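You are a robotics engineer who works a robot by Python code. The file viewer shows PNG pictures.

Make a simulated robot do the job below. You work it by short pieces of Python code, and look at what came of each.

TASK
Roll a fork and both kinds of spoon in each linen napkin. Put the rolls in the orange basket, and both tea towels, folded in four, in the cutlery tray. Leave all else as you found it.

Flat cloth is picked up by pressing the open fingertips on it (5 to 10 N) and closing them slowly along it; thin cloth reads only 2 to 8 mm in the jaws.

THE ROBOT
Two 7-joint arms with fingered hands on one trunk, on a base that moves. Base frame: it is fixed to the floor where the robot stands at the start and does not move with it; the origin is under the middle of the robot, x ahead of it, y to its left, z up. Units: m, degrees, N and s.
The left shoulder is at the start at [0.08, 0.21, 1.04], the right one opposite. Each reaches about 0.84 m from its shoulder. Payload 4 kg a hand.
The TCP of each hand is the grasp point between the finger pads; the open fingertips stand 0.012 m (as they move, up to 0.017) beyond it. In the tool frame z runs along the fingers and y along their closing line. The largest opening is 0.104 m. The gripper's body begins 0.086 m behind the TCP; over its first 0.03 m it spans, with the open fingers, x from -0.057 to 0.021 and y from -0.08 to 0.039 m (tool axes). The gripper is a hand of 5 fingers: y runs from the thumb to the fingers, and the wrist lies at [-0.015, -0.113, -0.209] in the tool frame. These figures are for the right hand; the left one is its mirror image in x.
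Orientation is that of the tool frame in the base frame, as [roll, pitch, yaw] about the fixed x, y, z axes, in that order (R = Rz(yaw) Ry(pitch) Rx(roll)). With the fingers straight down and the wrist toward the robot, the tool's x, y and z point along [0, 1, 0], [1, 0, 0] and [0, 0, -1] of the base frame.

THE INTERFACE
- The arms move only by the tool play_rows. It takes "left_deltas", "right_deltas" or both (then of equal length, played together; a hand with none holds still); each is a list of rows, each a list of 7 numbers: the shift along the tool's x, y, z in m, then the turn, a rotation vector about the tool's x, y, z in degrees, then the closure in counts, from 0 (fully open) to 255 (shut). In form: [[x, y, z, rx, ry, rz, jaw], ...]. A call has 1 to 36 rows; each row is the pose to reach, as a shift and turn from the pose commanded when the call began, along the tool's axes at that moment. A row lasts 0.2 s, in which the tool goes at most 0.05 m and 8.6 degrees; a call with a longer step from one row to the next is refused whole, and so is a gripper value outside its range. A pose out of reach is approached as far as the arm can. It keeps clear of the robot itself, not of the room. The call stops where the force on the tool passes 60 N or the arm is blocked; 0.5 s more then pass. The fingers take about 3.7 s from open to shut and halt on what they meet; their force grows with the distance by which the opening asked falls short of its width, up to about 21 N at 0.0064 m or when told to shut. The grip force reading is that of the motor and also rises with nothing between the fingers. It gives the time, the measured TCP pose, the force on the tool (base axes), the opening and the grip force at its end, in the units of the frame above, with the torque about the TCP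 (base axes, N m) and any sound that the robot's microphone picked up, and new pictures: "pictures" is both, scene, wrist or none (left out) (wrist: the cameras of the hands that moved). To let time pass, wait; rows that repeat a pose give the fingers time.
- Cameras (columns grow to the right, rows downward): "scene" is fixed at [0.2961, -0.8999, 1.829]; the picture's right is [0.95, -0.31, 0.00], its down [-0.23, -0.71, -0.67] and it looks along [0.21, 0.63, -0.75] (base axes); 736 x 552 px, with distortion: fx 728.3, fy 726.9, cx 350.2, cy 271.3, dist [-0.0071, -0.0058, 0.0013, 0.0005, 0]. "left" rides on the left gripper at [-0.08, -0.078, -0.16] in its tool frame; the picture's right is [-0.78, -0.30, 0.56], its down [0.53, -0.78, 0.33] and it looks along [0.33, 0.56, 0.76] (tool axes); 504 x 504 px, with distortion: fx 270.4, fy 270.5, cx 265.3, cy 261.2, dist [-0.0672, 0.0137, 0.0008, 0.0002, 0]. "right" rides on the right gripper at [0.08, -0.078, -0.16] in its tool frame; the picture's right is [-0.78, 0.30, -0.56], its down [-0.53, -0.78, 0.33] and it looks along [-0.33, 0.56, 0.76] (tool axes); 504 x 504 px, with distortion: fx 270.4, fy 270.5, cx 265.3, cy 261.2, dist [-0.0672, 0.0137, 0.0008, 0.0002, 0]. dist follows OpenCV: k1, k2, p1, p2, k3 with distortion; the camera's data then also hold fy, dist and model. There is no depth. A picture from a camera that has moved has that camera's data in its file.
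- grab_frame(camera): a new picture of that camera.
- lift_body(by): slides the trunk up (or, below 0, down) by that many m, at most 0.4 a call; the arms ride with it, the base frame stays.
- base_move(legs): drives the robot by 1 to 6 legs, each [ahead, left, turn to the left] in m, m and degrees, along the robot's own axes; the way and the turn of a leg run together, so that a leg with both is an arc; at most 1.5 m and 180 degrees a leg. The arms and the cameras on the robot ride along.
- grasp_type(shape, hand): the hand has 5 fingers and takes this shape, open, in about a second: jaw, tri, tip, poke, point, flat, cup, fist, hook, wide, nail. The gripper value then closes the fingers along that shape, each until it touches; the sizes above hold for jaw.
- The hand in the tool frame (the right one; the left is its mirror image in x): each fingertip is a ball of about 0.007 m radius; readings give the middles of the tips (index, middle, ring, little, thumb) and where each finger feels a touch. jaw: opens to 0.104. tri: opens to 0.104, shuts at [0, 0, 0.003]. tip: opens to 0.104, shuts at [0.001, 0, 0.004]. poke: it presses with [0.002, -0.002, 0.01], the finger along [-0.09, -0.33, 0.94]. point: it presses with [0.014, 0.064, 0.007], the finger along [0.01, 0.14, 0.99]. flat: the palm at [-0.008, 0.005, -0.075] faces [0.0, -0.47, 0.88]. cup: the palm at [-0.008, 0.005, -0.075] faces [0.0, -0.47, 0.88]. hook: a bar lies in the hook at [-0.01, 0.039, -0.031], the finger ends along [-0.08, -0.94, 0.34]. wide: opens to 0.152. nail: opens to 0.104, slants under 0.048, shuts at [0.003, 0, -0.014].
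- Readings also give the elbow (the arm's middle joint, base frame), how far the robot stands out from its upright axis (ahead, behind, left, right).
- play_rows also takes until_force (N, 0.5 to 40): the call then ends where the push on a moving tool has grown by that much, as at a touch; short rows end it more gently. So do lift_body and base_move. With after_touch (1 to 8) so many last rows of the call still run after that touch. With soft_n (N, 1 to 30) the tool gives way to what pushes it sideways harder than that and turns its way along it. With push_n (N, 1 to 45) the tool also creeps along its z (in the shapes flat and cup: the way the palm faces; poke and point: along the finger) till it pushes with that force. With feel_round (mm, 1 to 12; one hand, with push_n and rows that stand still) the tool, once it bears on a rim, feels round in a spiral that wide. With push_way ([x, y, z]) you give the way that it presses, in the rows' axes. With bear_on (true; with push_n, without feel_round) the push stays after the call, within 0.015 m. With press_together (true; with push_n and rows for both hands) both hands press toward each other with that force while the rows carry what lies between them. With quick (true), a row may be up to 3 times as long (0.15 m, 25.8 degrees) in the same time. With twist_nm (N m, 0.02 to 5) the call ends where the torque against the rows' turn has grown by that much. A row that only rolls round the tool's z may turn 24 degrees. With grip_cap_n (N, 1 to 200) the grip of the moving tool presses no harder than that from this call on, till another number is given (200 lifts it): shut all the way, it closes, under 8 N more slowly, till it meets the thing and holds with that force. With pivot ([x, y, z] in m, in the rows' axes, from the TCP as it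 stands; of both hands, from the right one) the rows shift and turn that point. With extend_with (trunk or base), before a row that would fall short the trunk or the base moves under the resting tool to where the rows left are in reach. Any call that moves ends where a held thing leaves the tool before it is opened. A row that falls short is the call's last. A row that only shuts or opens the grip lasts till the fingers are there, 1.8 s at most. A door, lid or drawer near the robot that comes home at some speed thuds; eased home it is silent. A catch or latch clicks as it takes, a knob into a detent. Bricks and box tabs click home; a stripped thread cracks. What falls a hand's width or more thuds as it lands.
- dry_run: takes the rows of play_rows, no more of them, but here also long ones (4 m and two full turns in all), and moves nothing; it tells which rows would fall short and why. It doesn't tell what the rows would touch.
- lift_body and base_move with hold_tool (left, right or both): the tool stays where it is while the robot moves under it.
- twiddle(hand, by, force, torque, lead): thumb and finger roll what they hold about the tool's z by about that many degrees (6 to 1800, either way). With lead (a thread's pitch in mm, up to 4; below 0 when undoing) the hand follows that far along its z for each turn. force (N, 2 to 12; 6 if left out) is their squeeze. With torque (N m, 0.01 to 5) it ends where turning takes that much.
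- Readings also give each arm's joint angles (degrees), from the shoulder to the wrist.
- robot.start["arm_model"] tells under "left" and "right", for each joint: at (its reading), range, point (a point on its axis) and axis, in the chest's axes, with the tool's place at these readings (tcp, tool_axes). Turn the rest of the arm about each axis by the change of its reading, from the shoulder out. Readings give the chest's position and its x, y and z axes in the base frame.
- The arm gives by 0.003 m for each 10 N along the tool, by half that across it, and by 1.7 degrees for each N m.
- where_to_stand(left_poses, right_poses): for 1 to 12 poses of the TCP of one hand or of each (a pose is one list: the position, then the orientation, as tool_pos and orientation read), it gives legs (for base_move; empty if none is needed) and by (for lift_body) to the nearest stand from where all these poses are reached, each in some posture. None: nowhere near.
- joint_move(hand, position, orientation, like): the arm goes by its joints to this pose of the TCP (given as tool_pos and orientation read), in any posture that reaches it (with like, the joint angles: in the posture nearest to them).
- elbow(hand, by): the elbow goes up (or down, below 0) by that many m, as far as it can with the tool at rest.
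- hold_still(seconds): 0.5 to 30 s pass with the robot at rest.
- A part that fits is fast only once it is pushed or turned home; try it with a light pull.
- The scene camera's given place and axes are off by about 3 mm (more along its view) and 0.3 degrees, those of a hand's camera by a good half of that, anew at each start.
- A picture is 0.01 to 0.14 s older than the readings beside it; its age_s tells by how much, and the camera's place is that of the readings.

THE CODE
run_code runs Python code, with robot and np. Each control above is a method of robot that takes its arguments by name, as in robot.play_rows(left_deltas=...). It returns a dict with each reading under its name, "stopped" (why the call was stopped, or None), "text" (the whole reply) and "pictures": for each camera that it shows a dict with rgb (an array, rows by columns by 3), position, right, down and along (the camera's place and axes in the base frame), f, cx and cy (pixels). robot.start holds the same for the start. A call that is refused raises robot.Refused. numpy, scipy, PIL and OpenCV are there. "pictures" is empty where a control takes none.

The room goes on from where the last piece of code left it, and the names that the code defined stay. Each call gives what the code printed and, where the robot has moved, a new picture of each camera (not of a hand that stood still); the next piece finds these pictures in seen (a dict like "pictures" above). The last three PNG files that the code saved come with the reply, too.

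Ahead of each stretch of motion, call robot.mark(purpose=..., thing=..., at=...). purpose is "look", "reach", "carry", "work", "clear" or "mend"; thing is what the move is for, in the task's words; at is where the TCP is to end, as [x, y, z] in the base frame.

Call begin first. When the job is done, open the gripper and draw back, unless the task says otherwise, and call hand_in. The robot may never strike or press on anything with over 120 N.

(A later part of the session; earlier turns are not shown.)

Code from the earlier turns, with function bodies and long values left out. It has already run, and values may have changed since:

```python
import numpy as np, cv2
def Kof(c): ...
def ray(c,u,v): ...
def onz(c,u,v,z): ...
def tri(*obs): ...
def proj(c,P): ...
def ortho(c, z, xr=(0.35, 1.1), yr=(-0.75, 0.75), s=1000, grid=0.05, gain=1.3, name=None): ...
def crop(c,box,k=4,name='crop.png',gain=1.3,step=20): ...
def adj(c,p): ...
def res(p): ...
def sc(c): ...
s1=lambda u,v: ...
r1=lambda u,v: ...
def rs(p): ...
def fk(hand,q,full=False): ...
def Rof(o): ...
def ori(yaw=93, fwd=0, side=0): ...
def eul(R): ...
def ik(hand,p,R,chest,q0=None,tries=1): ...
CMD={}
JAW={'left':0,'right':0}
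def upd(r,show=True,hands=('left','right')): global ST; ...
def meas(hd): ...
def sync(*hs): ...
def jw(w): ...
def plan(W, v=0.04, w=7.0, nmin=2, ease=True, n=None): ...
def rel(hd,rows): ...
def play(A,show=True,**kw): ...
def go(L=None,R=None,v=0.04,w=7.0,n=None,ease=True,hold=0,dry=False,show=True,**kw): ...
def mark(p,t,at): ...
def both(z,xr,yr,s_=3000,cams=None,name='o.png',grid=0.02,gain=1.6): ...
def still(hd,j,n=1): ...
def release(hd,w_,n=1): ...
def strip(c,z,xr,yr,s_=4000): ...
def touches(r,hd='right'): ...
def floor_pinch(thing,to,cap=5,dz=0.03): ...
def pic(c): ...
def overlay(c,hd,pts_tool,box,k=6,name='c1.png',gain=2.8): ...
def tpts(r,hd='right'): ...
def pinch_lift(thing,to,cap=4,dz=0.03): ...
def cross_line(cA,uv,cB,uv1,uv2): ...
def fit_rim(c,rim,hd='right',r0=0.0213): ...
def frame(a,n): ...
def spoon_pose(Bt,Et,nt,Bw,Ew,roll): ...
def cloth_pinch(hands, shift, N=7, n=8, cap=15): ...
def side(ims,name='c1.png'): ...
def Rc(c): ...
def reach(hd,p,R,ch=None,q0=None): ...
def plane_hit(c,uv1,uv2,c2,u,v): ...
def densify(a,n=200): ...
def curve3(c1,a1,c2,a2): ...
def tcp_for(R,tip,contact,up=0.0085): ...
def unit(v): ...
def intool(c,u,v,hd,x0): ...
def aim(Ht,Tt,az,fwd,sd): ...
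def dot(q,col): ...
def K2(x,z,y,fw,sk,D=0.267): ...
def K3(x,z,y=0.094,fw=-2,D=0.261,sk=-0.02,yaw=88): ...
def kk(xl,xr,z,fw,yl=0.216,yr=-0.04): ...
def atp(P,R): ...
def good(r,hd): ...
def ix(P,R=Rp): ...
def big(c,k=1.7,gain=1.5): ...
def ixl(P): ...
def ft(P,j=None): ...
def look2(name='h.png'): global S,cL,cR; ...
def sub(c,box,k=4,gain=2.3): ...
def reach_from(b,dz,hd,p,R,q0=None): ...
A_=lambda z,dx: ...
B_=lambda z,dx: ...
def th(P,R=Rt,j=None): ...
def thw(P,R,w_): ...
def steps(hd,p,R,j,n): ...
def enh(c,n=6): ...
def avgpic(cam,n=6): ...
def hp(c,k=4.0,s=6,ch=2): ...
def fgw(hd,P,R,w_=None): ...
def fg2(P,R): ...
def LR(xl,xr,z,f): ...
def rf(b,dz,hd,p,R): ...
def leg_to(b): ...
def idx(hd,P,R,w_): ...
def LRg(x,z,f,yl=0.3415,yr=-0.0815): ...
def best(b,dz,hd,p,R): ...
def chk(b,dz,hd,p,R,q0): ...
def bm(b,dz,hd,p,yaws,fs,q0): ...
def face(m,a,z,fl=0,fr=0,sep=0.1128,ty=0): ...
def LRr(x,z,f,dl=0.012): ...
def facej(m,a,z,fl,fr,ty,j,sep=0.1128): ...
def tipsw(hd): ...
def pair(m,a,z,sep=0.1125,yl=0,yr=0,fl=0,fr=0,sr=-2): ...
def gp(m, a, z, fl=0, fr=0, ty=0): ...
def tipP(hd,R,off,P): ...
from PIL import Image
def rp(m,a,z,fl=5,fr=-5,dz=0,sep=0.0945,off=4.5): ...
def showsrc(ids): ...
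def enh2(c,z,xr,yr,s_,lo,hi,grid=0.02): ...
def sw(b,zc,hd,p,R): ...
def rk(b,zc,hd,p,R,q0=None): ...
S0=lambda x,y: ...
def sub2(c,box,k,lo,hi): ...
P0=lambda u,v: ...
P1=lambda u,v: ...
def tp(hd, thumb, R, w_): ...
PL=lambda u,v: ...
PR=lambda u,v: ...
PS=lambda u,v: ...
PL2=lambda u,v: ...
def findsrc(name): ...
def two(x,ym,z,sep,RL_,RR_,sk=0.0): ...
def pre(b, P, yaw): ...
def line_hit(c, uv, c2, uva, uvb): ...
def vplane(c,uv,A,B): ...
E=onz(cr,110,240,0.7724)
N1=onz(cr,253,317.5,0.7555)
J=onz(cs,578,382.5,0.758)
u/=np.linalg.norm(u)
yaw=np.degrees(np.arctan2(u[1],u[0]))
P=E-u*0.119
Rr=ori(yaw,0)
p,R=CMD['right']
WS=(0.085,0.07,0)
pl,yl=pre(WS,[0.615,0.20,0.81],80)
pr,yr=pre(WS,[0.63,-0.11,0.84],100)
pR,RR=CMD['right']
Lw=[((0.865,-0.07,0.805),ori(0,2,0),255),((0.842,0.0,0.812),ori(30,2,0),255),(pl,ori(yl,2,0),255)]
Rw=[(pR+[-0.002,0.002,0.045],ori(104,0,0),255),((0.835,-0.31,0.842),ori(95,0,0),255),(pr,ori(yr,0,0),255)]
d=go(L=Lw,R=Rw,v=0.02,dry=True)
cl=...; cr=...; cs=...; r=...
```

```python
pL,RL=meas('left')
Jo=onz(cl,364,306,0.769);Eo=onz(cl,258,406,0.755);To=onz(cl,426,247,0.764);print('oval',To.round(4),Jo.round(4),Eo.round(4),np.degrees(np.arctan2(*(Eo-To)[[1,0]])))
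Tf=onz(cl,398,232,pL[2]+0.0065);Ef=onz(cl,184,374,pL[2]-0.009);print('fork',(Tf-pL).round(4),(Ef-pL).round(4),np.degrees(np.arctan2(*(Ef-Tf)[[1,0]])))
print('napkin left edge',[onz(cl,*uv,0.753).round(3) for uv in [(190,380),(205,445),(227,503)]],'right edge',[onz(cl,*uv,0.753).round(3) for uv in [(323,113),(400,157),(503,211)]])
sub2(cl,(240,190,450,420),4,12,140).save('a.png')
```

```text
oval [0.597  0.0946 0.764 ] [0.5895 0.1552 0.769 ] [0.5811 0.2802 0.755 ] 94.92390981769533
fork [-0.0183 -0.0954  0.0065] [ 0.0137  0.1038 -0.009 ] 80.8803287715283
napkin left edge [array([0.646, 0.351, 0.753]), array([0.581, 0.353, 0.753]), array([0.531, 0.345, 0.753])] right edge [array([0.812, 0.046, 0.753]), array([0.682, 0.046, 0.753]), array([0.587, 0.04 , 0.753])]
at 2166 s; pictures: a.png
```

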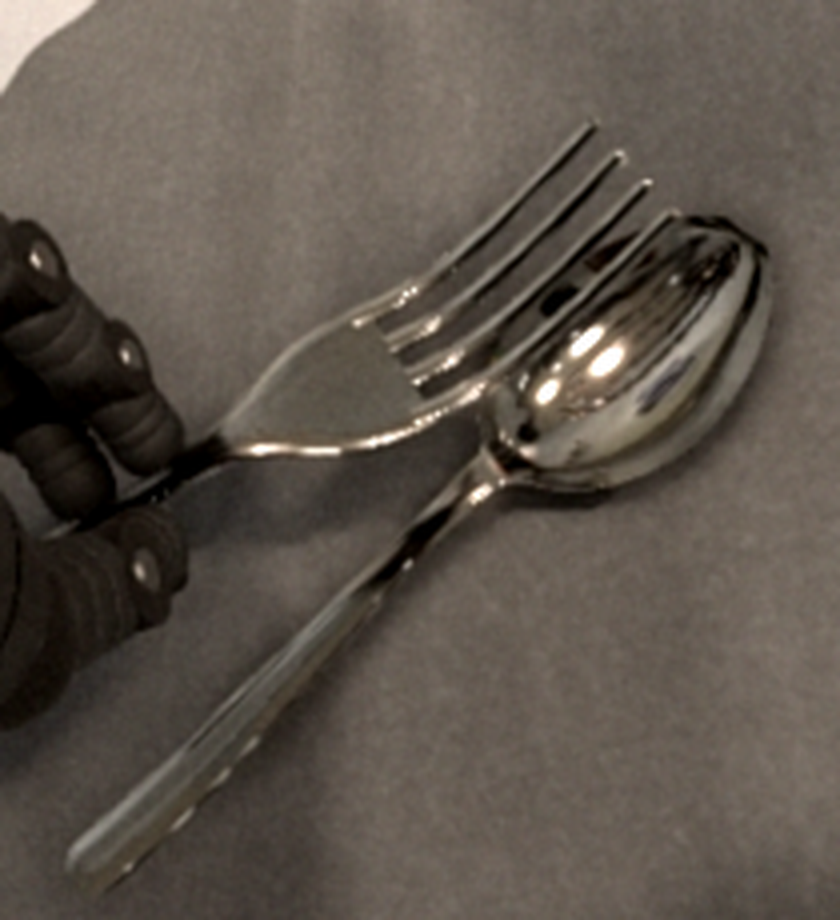

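```python
sync()
Rf=ori(96.7,2,0);g=np.array([0.6155,0.192,0.7662])
Lw=[(g+[0.005,0.002,0.022],ori(95,2,0),255),(g+[0.005,0,0.003],Rf,255),(g,Rf,255)]
d=go(L=Lw,v=0.01,dry=True)
if 'every row is in reach' in d['text']:
    mark('carry','fork',g)
    r=go(L=Lw,v=0.009,w=4,show=False);print(r['stopped'],touches(r,'left'))
    mark('clear','fork',[0.60,0.40,0.85])
    r=play({'left':[(g+[0.001,0,0.0005],Rf,jw(0.011))]*2},show=False)
    r=go(L=[(g+[0.002,0.002,0.03],Rf,jw(0.014)),((0.60,0.27,0.84),ori(92,2,-4),jw(0.03)),((0.56,0.38,0.85),ori(85,2,-8),jw(0.045))],v=0.025)
    cl=avgpic('left',5);cr=avgpic('right',5);cs=avgpic('scene',5)
    side([big(cl,1.8,1.8),sub2(cs,(280,160,380,260),9,10,130)],'a.png')
```

```text
8 rows; every row is in reach
left fingertips at the last pose, as now bent (base frame): [[0.625, 0.185, 0.764], [0.623, 0.202, 0.764], [0.606, 0.216, 0.832], [0.602, 0.227, 0.836], [0.605, 0.19, 0.764]]
None 3
t 2172.2 stopped: None
  left [0.5599, 0.38, 0.8499] [178.1, 8.1, 84.7] F [0.6, -0.7, 0.3] w 0.044 gf 0.0 q [77.1, 40.2, -65.5, 106.7, 48.4, -79.2, 3.8] el [0.1869, 0.471, 0.896]
  > right_touch: [[0.0031, 0.0014, -0.0088], -, -, -, [0.002, -0.005, -0.0074]]
  > left joints allow a turn about the tool's z of: [180.0, -70.0]
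  > stops so far: 1, the hardest at 63 N
at 2172 s; pictures: scene, left, a.png
```

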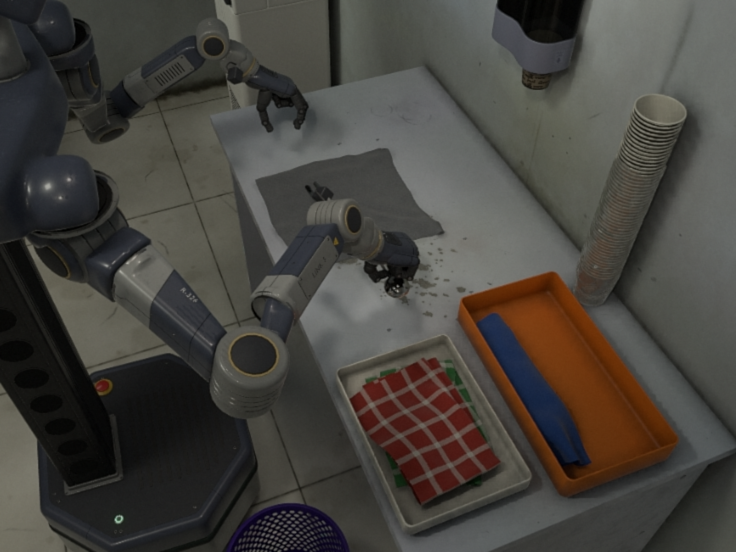

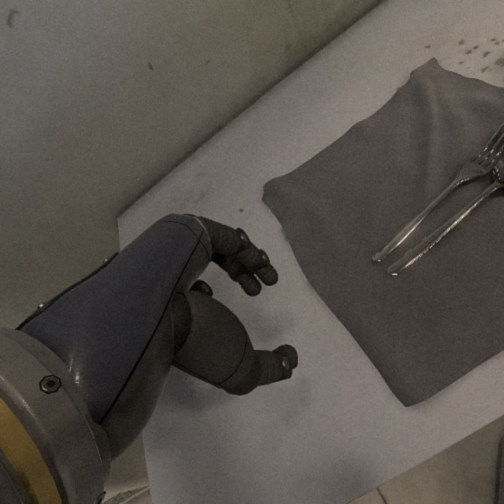

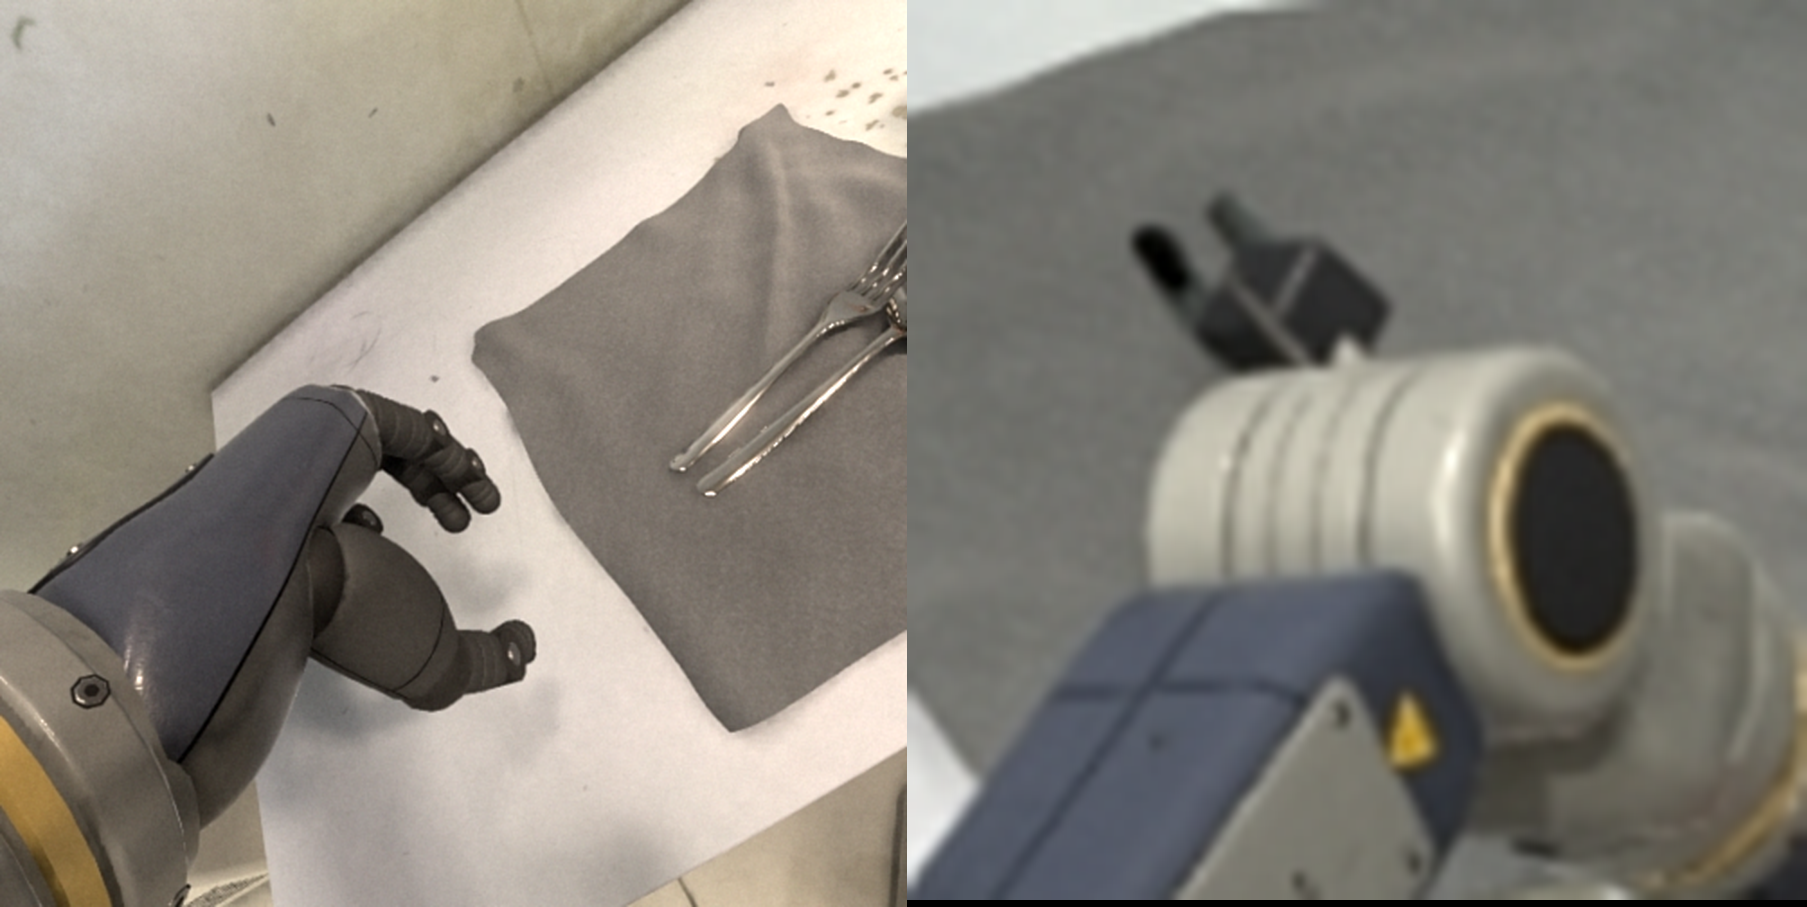

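```python
cr=avgpic('right',5);cs=avgpic('scene',6)
side([big(cr,1.7,1.8),sub2(cs,(350,240,430,320),10,10,150)],'b.png')
print('fork end',onz(cl,376,259,0.755).round(4),'oval end',onz(cl,392,273,0.755).round(4),'fork neck',onz(cl,458,180,0.758).round(4),'oval J',onz(cl,495,186,0.769).round(4))
```

```text
fork end [0.5972 0.2842 0.755 ] oval end [0.5757 0.2809 0.755 ] fork neck [0.6211 0.1708 0.758 ] oval J [0.5885 0.162  0.769 ]
at 2172 s; pictures: b.png
```

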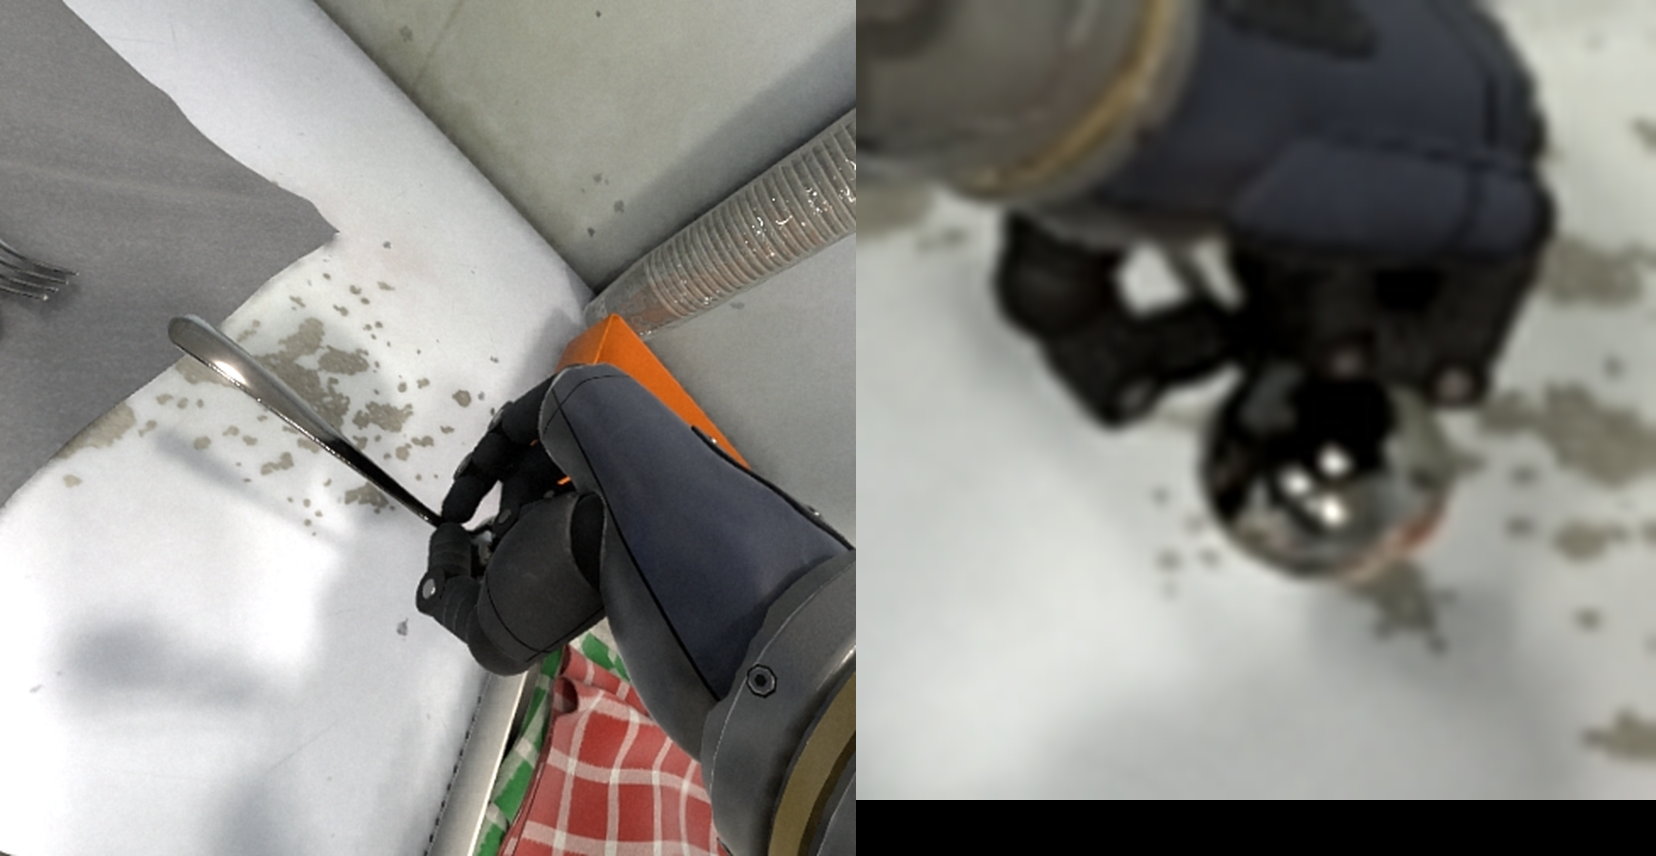

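```python
sync('right')
Rr=ori(97,0);g=np.array([0.6085,0.146,0.7675])
Rw=[((0.622,-0.03,0.825),ori(99,0),255),((0.612,0.11,0.80),Rr,255),(g+[0,-0.001,0.014],Rr,255)]
d=go(R=Rw,v=0.02,dry=True)
if 'every row is in reach' in d['text']:
    mark('carry','round spoon',g)
    r=go(R=Rw,v=0.014,w=3,show=False);print(r['stopped'],touches(r,'right'))
    cl=avgpic('left',4);cr=avgpic('right',4)
    side([sub2(cl,(344,90,504,300),4,12,130),sub2(cr,(40,160,360,400),3,8,110)],'a.png')
```

```text
15 rows; every row is in reach
right fingertips at the last pose, as now bent (base frame): [[0.614, 0.149, 0.796], [0.606, 0.136, 0.839], [0.606, 0.119, 0.846], [0.607, 0.108, 0.851], [0.598, 0.146, 0.797]]
None 2
at 2177 s; pictures: scene, right, a.png
```

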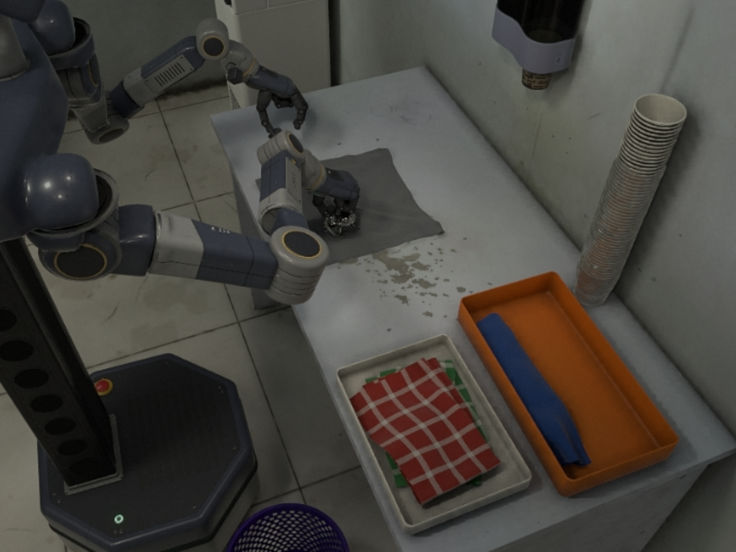

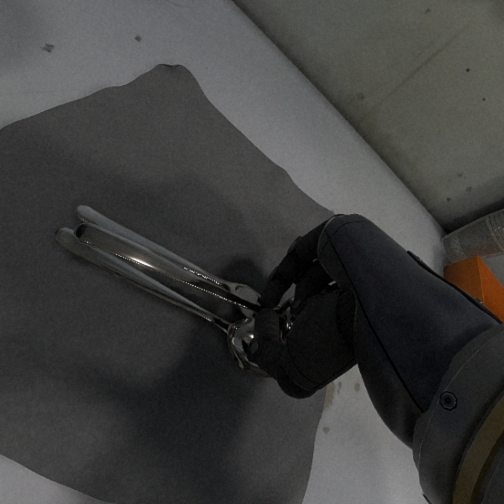

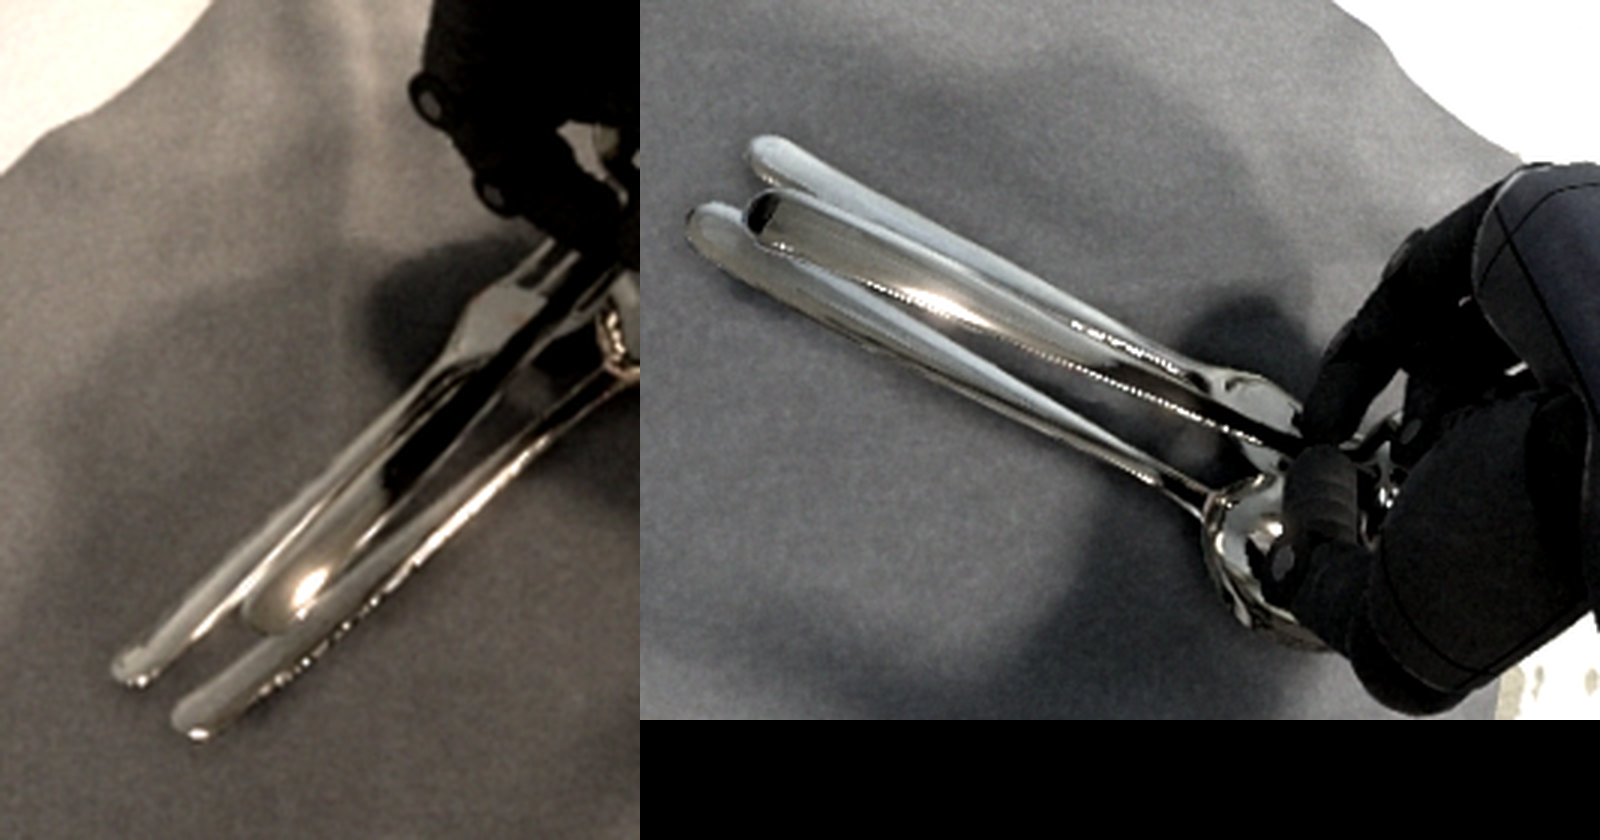

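```python
g=np.array([0.6075,0.150,0.7665])
r=go(R=[(g,Rr,255)],v=0.005,until_force=6,show=False);print(r['stopped'],r['right_tool_pos'],r['right_contact_force'])
mark('clear','round spoon',[0.53,0.06,0.82])
p,R=CMD['right']
r=play({'right':[(p,R,jw(0.007)),(p+[0,0,0.001],R,jw(0.016))]},show=False)
r=go(R=[(p+[0,0.002,0.03],R,jw(0.022)),((0.56,0.09,0.825),ori(95,0),jw(0.04))],v=0.015,show=False)
r=robot.grasp_type(shape='tri',hand='right');upd(r,False);JAW['right']=0;sync('right')
mark('reach','grey linen napkin',[0.52,0.065,0.80])
r=go(R=[((0.525,0.066,0.82),ori(96,2),jw(0.046))],L=[((0.512,0.312,0.82),ori(92,2,0),jw(0.046))],v=0.02,hold=1)
cl=avgpic('left',5);cr=avgpic('right',5);cs=avgpic('scene',5)
side([big(cl,1.8,1.8),big(cr,1.8,2.0)],'a.png')
```

```text
None [0.6072, 0.1495, 0.7666] [-1.5, -0.5, -0.9]
t 2186.5 stopped: None
  left [0.5113, 0.3115, 0.8199] [177.9, 0.3, 91.8] F [-1.2, 0.0, 0.9] w 0.0449 gf 0.1 q [85.2, 23.2, -87.1, 123.0, 16.0, -83.4, 15.9] el [0.153, 0.403, 0.855]
  right [0.5253, 0.0655, 0.8201] [178.4, 0.1, 96.0] F [-0.8, 0.5, -1.4] w 0.0466 gf 0.0 q [23.0, 67.7, -98.4, 109.0, 27.8, -84.7, 83.7] el [0.413, -0.262, 1.02]
  > left joints allow a turn about the tool's z of: [220.0, -50.0]
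  > right joints allow a turn about the tool's z of: [100.0, -60.0]
  > stops so far: 1, the hardest at 63 N
at 2187 s; pictures: scene, right, left, a.png
```

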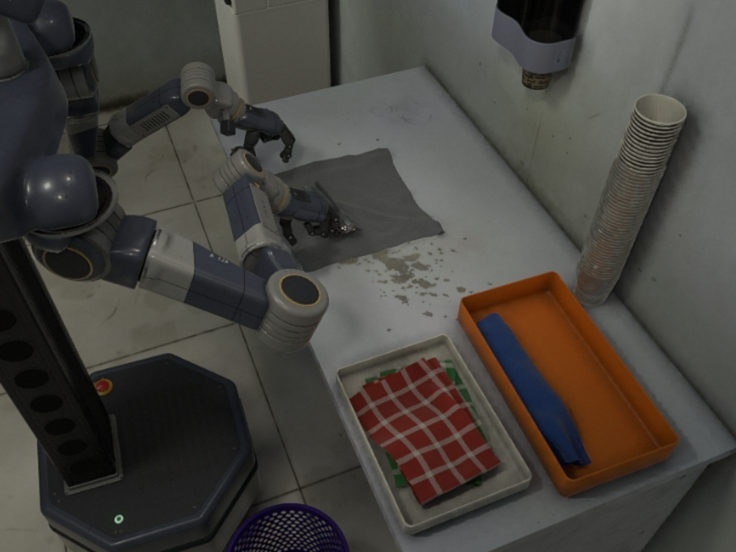

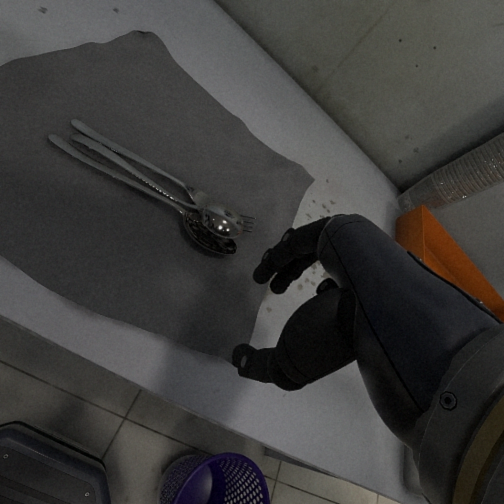

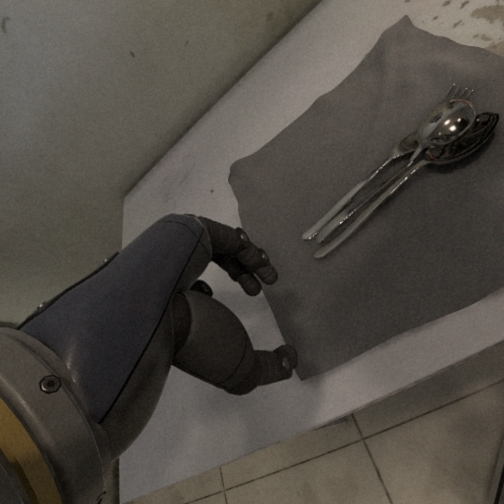

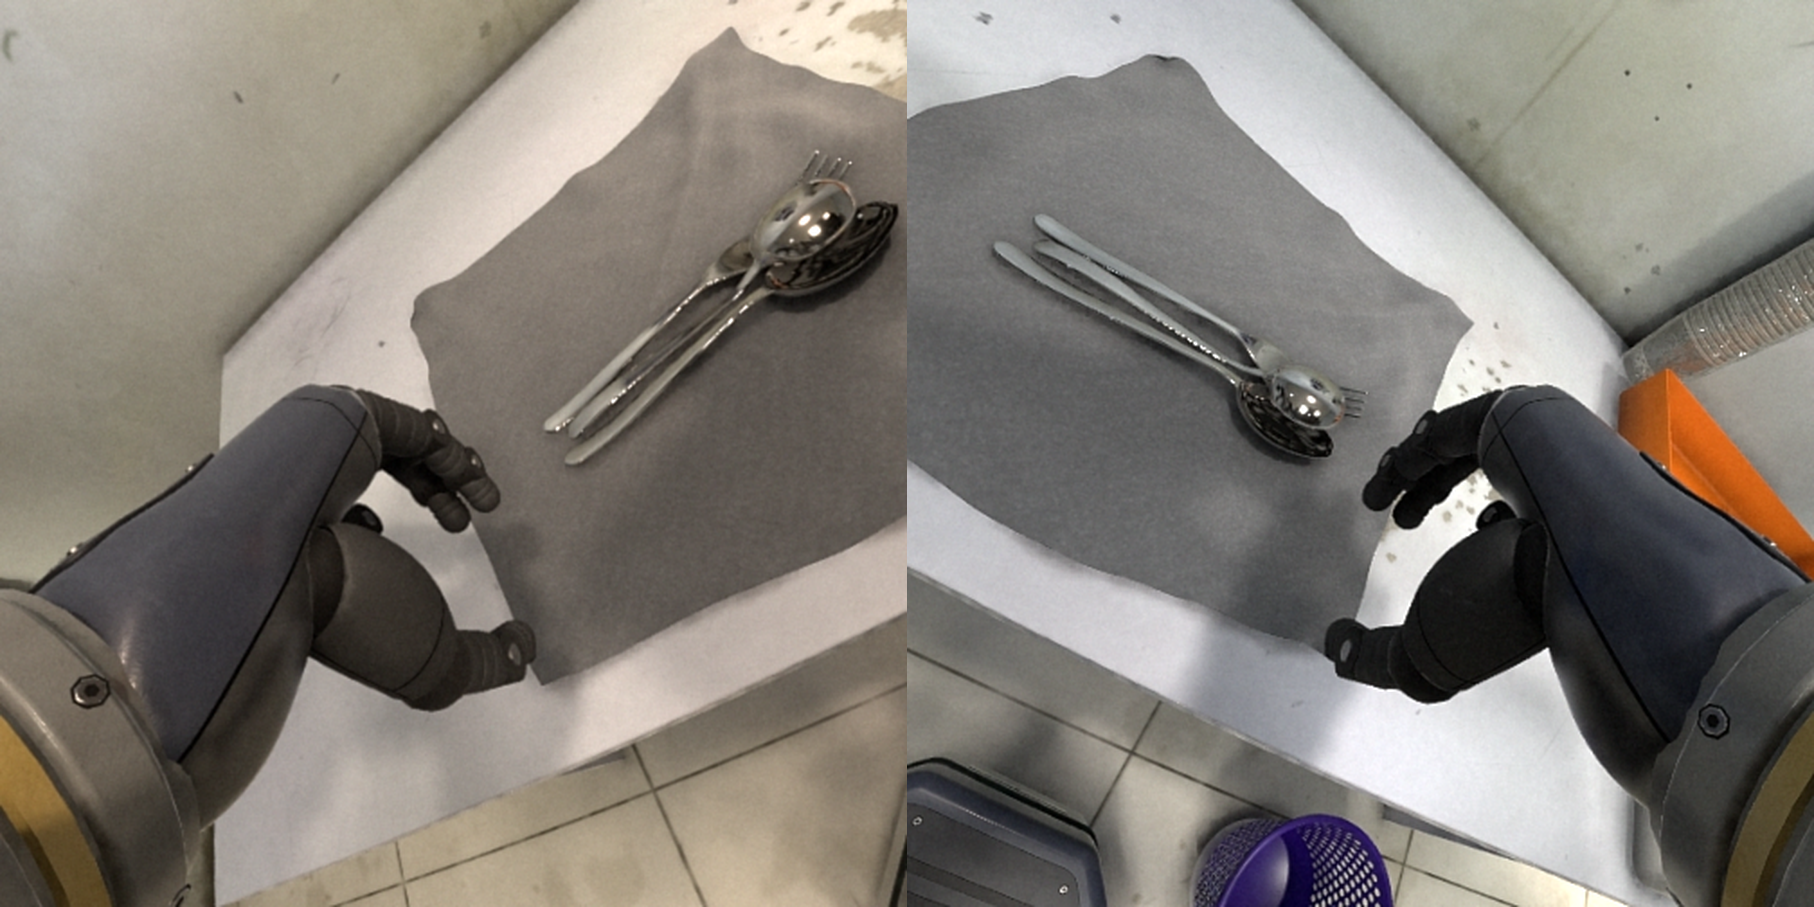

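```python
print('near edge L',[onz(cl,*uv,0.753).round(4).tolist() for uv in [(301,381),(345,360),(400,335),(460,312),(503,289)]])
print('near edge R',[onz(cr,*uv,0.753).round(4).tolist() for uv in [(0,256),(50,292),(110,318),(170,340),(225,358)]])
print('right edge',[onz(cr,*uv,0.753).round(3).tolist() for uv in [(249,342),(258,310),(314,180)]])
print('left edge',[onz(cl,*uv,0.753).round(3).tolist() for uv in [(283,338),(262,292),(238,215),(229,180)]])
for nm,a,b in [('fork end',(303,238),(71,121)),('oval end',(315,256),(48,136)),('round end',(317,242),(70,136)),('tine far',(453,84),(255,218)),('oval tip',(497,116),(237,251)),('round front',(468,101),(243,226))]:
    print(nm,tri((cl,*a),(cr,*b)))
a=enh2(cl,0.756,(0.46,0.70),(0.0,0.38),2400,15,130);b=enh2(cr,0.756,(0.46,0.70),(0.0,0.38),2400,15,130)
I=Image.new('RGB',(max(a.size[0],b.size[0]),a.size[1]*2)) if a.size[0]>a.size[1] else Image.new('RGB',(a.size[0]*2,a.size[1]))
I.paste(a,(0,0));I.paste(b,(0,a.size[1]) if a.size[0]>a.size[1] else (a.size[0],0));I.save('a.png')
```

```text
near edge L [[0.4739, 0.3376, 0.753], [0.4755, 0.2944, 0.753], [0.476, 0.2475, 0.753], [0.4734, 0.2042, 0.753], [0.4752, 0.1739, 0.753]]
near edge R [[0.4764, 0.2241, 0.753], [0.4747, 0.1856, 0.753], [0.482, 0.1432, 0.753], [0.4924, 0.0964, 0.753], [0.5047, 0.0468, 0.753]]
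right edge [[0.53, 0.032, 0.753], [0.563, 0.037, 0.753], [0.809, 0.043, 0.753]]
left edge [[0.515, 0.342, 0.753], [0.571, 0.35, 0.753], [0.695, 0.353, 0.753], [0.771, 0.352, 0.753]]
fork end (array([0.6095, 0.2876, 0.7424]), [0.001, 0.001])
oval end (array([0.5793, 0.2832, 0.7452]), [0.0011, 0.0011])
round end (array([0.595 , 0.2756, 0.7427]), [0.0008, 0.0008])
tine far (array([0.6488, 0.0928, 0.7647]), [0.0008, 0.0008])
oval tip (array([0.6016, 0.0884, 0.7543]), [0.0018, 0.0018])
round front (array([0.6199, 0.1003, 0.7698]), [0.0017, 0.0017])
at 2187 s; pictures: a.png
```

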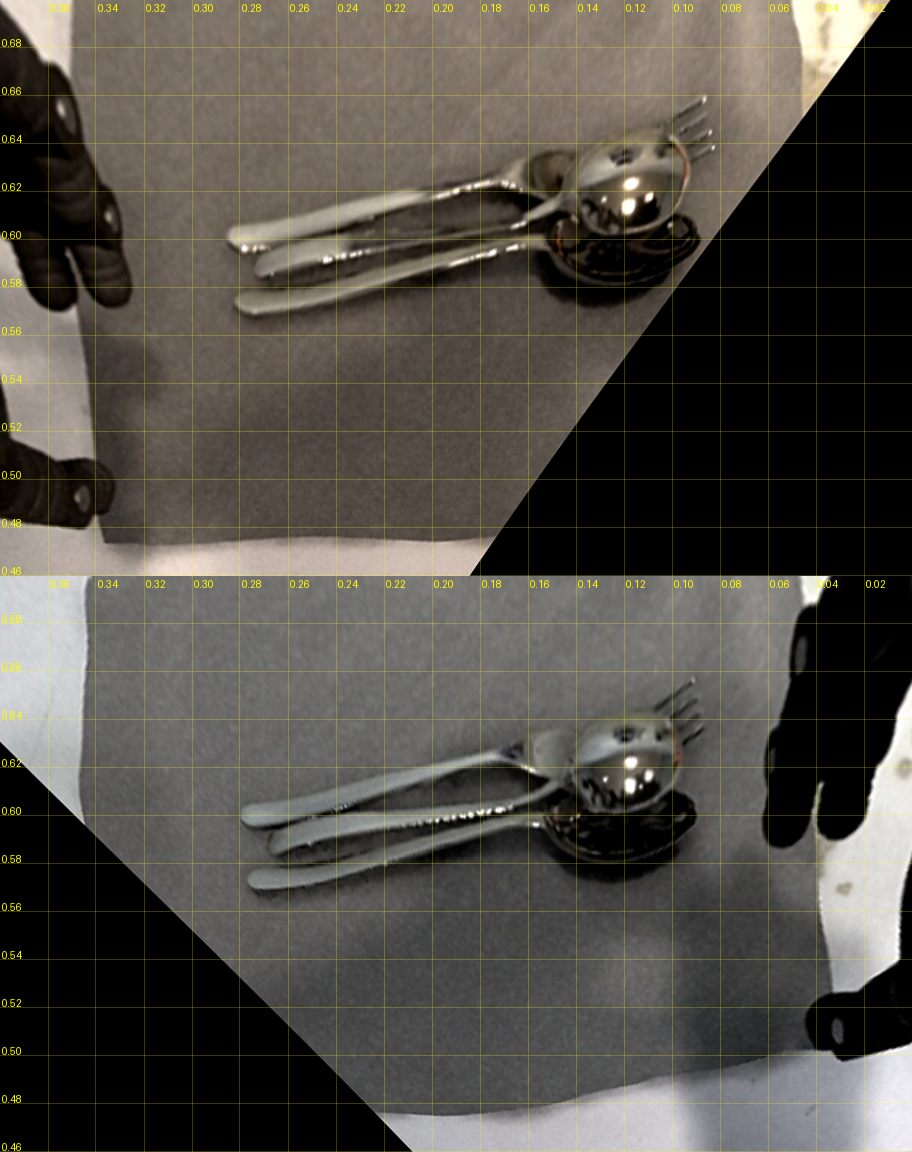

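```python
Rg=ori(98,-4,0);g=np.array([0.6035,0.186,0.7668])
Rw=[((0.575,0.135,0.815),ori(97,-1),jw(0.048)),(g+[0,-0.002,0.022],Rg,jw(0.048)),(g,Rg,jw(0.048))]
Lw=[((0.512,0.325,0.825),ori(92,2,-4),None),((0.512,0.345,0.83),ori(92,2,-10),None),((0.512,0.348,0.83),ori(92,2,-12),None)]
d=go(L=Lw,R=Rw,v=0.02,dry=True)
if 'every row is in reach' in d['text']:
    mark('work','fork and spoons',g)
    r=go(L=Lw,R=Rw,v=0.014,w=4,show=False);print(r['stopped'],tipsw('right'))
    cr1=avgpic('right',4)
    r=play({'right':[(g+[0,0,-0.00015*i],Rg,jw(0.048-0.0035*i)) for i in range(1,9)]},grip_cap_n=3)
    print(tipsw('right'))
    cl=avgpic('left',4);cr=avgpic('right',4);cs=avgpic('scene',6)
    side([sub2(cr1,(110,200,350,400),3,8,110),sub2(cr,(110,200,350,400),3,8,110),sub2(cs,(310,195,370,255),10,10,130)],'a.png')
```

```text
11 rows; every row is in reach
left fingertips at the last pose, as now bent (base frame): [[0.542, 0.34, 0.829], [0.54, 0.356, 0.825], [0.502, 0.383, 0.878], [0.5, 0.395, 0.883], [0.482, 0.346, 0.826]]
right fingertips at the last pose, as now bent (base frame): [[0.631, 0.198, 0.761], [0.634, 0.182, 0.761], [0.604, 0.161, 0.822], [0.605, 0.15, 0.829], [0.572, 0.182, 0.766]]
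None [[0.6322, 0.198, 0.7598], [0.6344, 0.1815, 0.7608], [0.5718, 0.1814, 0.7663]]
t 2197.5 stopped: None
  right [0.603, 0.1862, 0.7661] [-175.7, 0.0, 98.4] F [-1.5, 0.1, -0.3] w 0.0264 gf 3.5 q [-4.1, 67.9, -89.7, 68.5, 37.6, -70.5, 73.3] el [0.442, -0.136, 1.018]
  > right_touch: [-, [-0.0099, 0.0136, 0.0036], -, -, [0.0017, -0.0109, -0.0007]]
  > right joints allow a turn about the tool's z of: [70.0, -110.0]
  > stops so far: 1, the hardest at 63 N
[[0.6197, 0.1968, 0.7609], [0.6238, 0.1802, 0.7606], [0.5856, 0.1846, 0.7657]]
at 2198 s; pictures: scene, right, left
```

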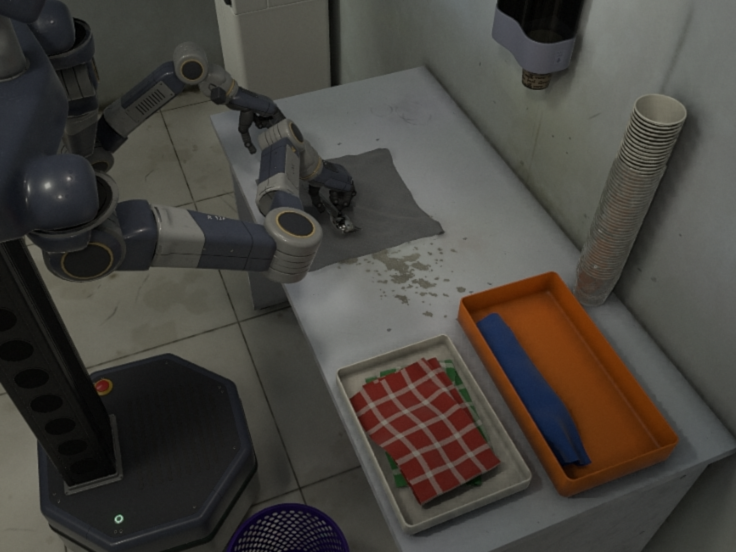

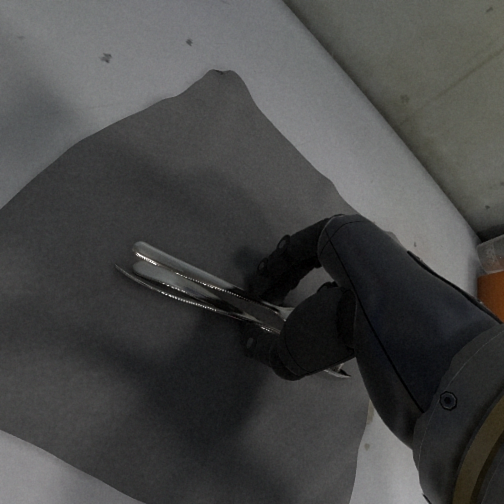

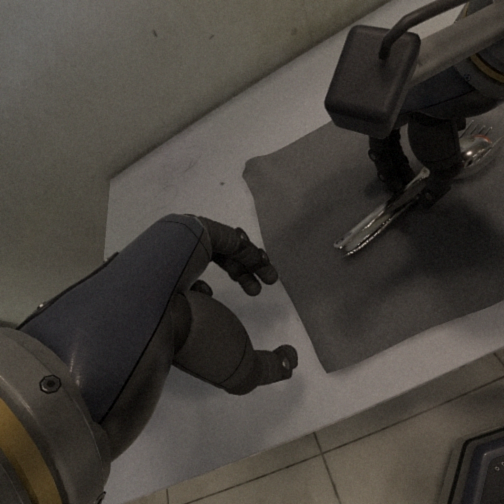

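```python
for nm in ['go','cloth_pinch','release','ori','still']:
    try:
        print(findsrc(nm))
    except Exception as e:
        print(nm,e)
```

```text
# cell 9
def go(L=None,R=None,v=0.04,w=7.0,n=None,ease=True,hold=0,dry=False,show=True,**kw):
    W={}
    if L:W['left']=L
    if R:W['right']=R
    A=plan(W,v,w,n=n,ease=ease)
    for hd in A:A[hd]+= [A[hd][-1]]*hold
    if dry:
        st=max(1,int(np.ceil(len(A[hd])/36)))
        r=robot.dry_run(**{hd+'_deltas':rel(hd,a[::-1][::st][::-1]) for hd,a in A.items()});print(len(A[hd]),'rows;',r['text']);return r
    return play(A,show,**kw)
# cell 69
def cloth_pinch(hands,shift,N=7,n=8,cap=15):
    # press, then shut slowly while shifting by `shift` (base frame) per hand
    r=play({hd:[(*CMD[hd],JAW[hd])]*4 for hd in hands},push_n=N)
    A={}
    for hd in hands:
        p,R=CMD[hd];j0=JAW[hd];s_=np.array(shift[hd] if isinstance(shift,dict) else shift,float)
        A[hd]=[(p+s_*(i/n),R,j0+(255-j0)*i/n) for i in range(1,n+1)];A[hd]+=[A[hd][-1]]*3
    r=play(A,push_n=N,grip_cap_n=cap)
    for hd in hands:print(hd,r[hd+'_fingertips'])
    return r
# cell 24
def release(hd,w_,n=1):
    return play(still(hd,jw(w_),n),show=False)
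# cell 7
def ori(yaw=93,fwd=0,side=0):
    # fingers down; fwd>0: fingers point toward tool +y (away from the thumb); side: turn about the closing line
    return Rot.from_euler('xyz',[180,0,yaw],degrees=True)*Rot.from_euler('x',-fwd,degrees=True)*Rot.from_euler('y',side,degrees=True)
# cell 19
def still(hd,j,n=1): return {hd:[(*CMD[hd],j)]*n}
at 2198 s; pictures: none, as the robot has not moved
```

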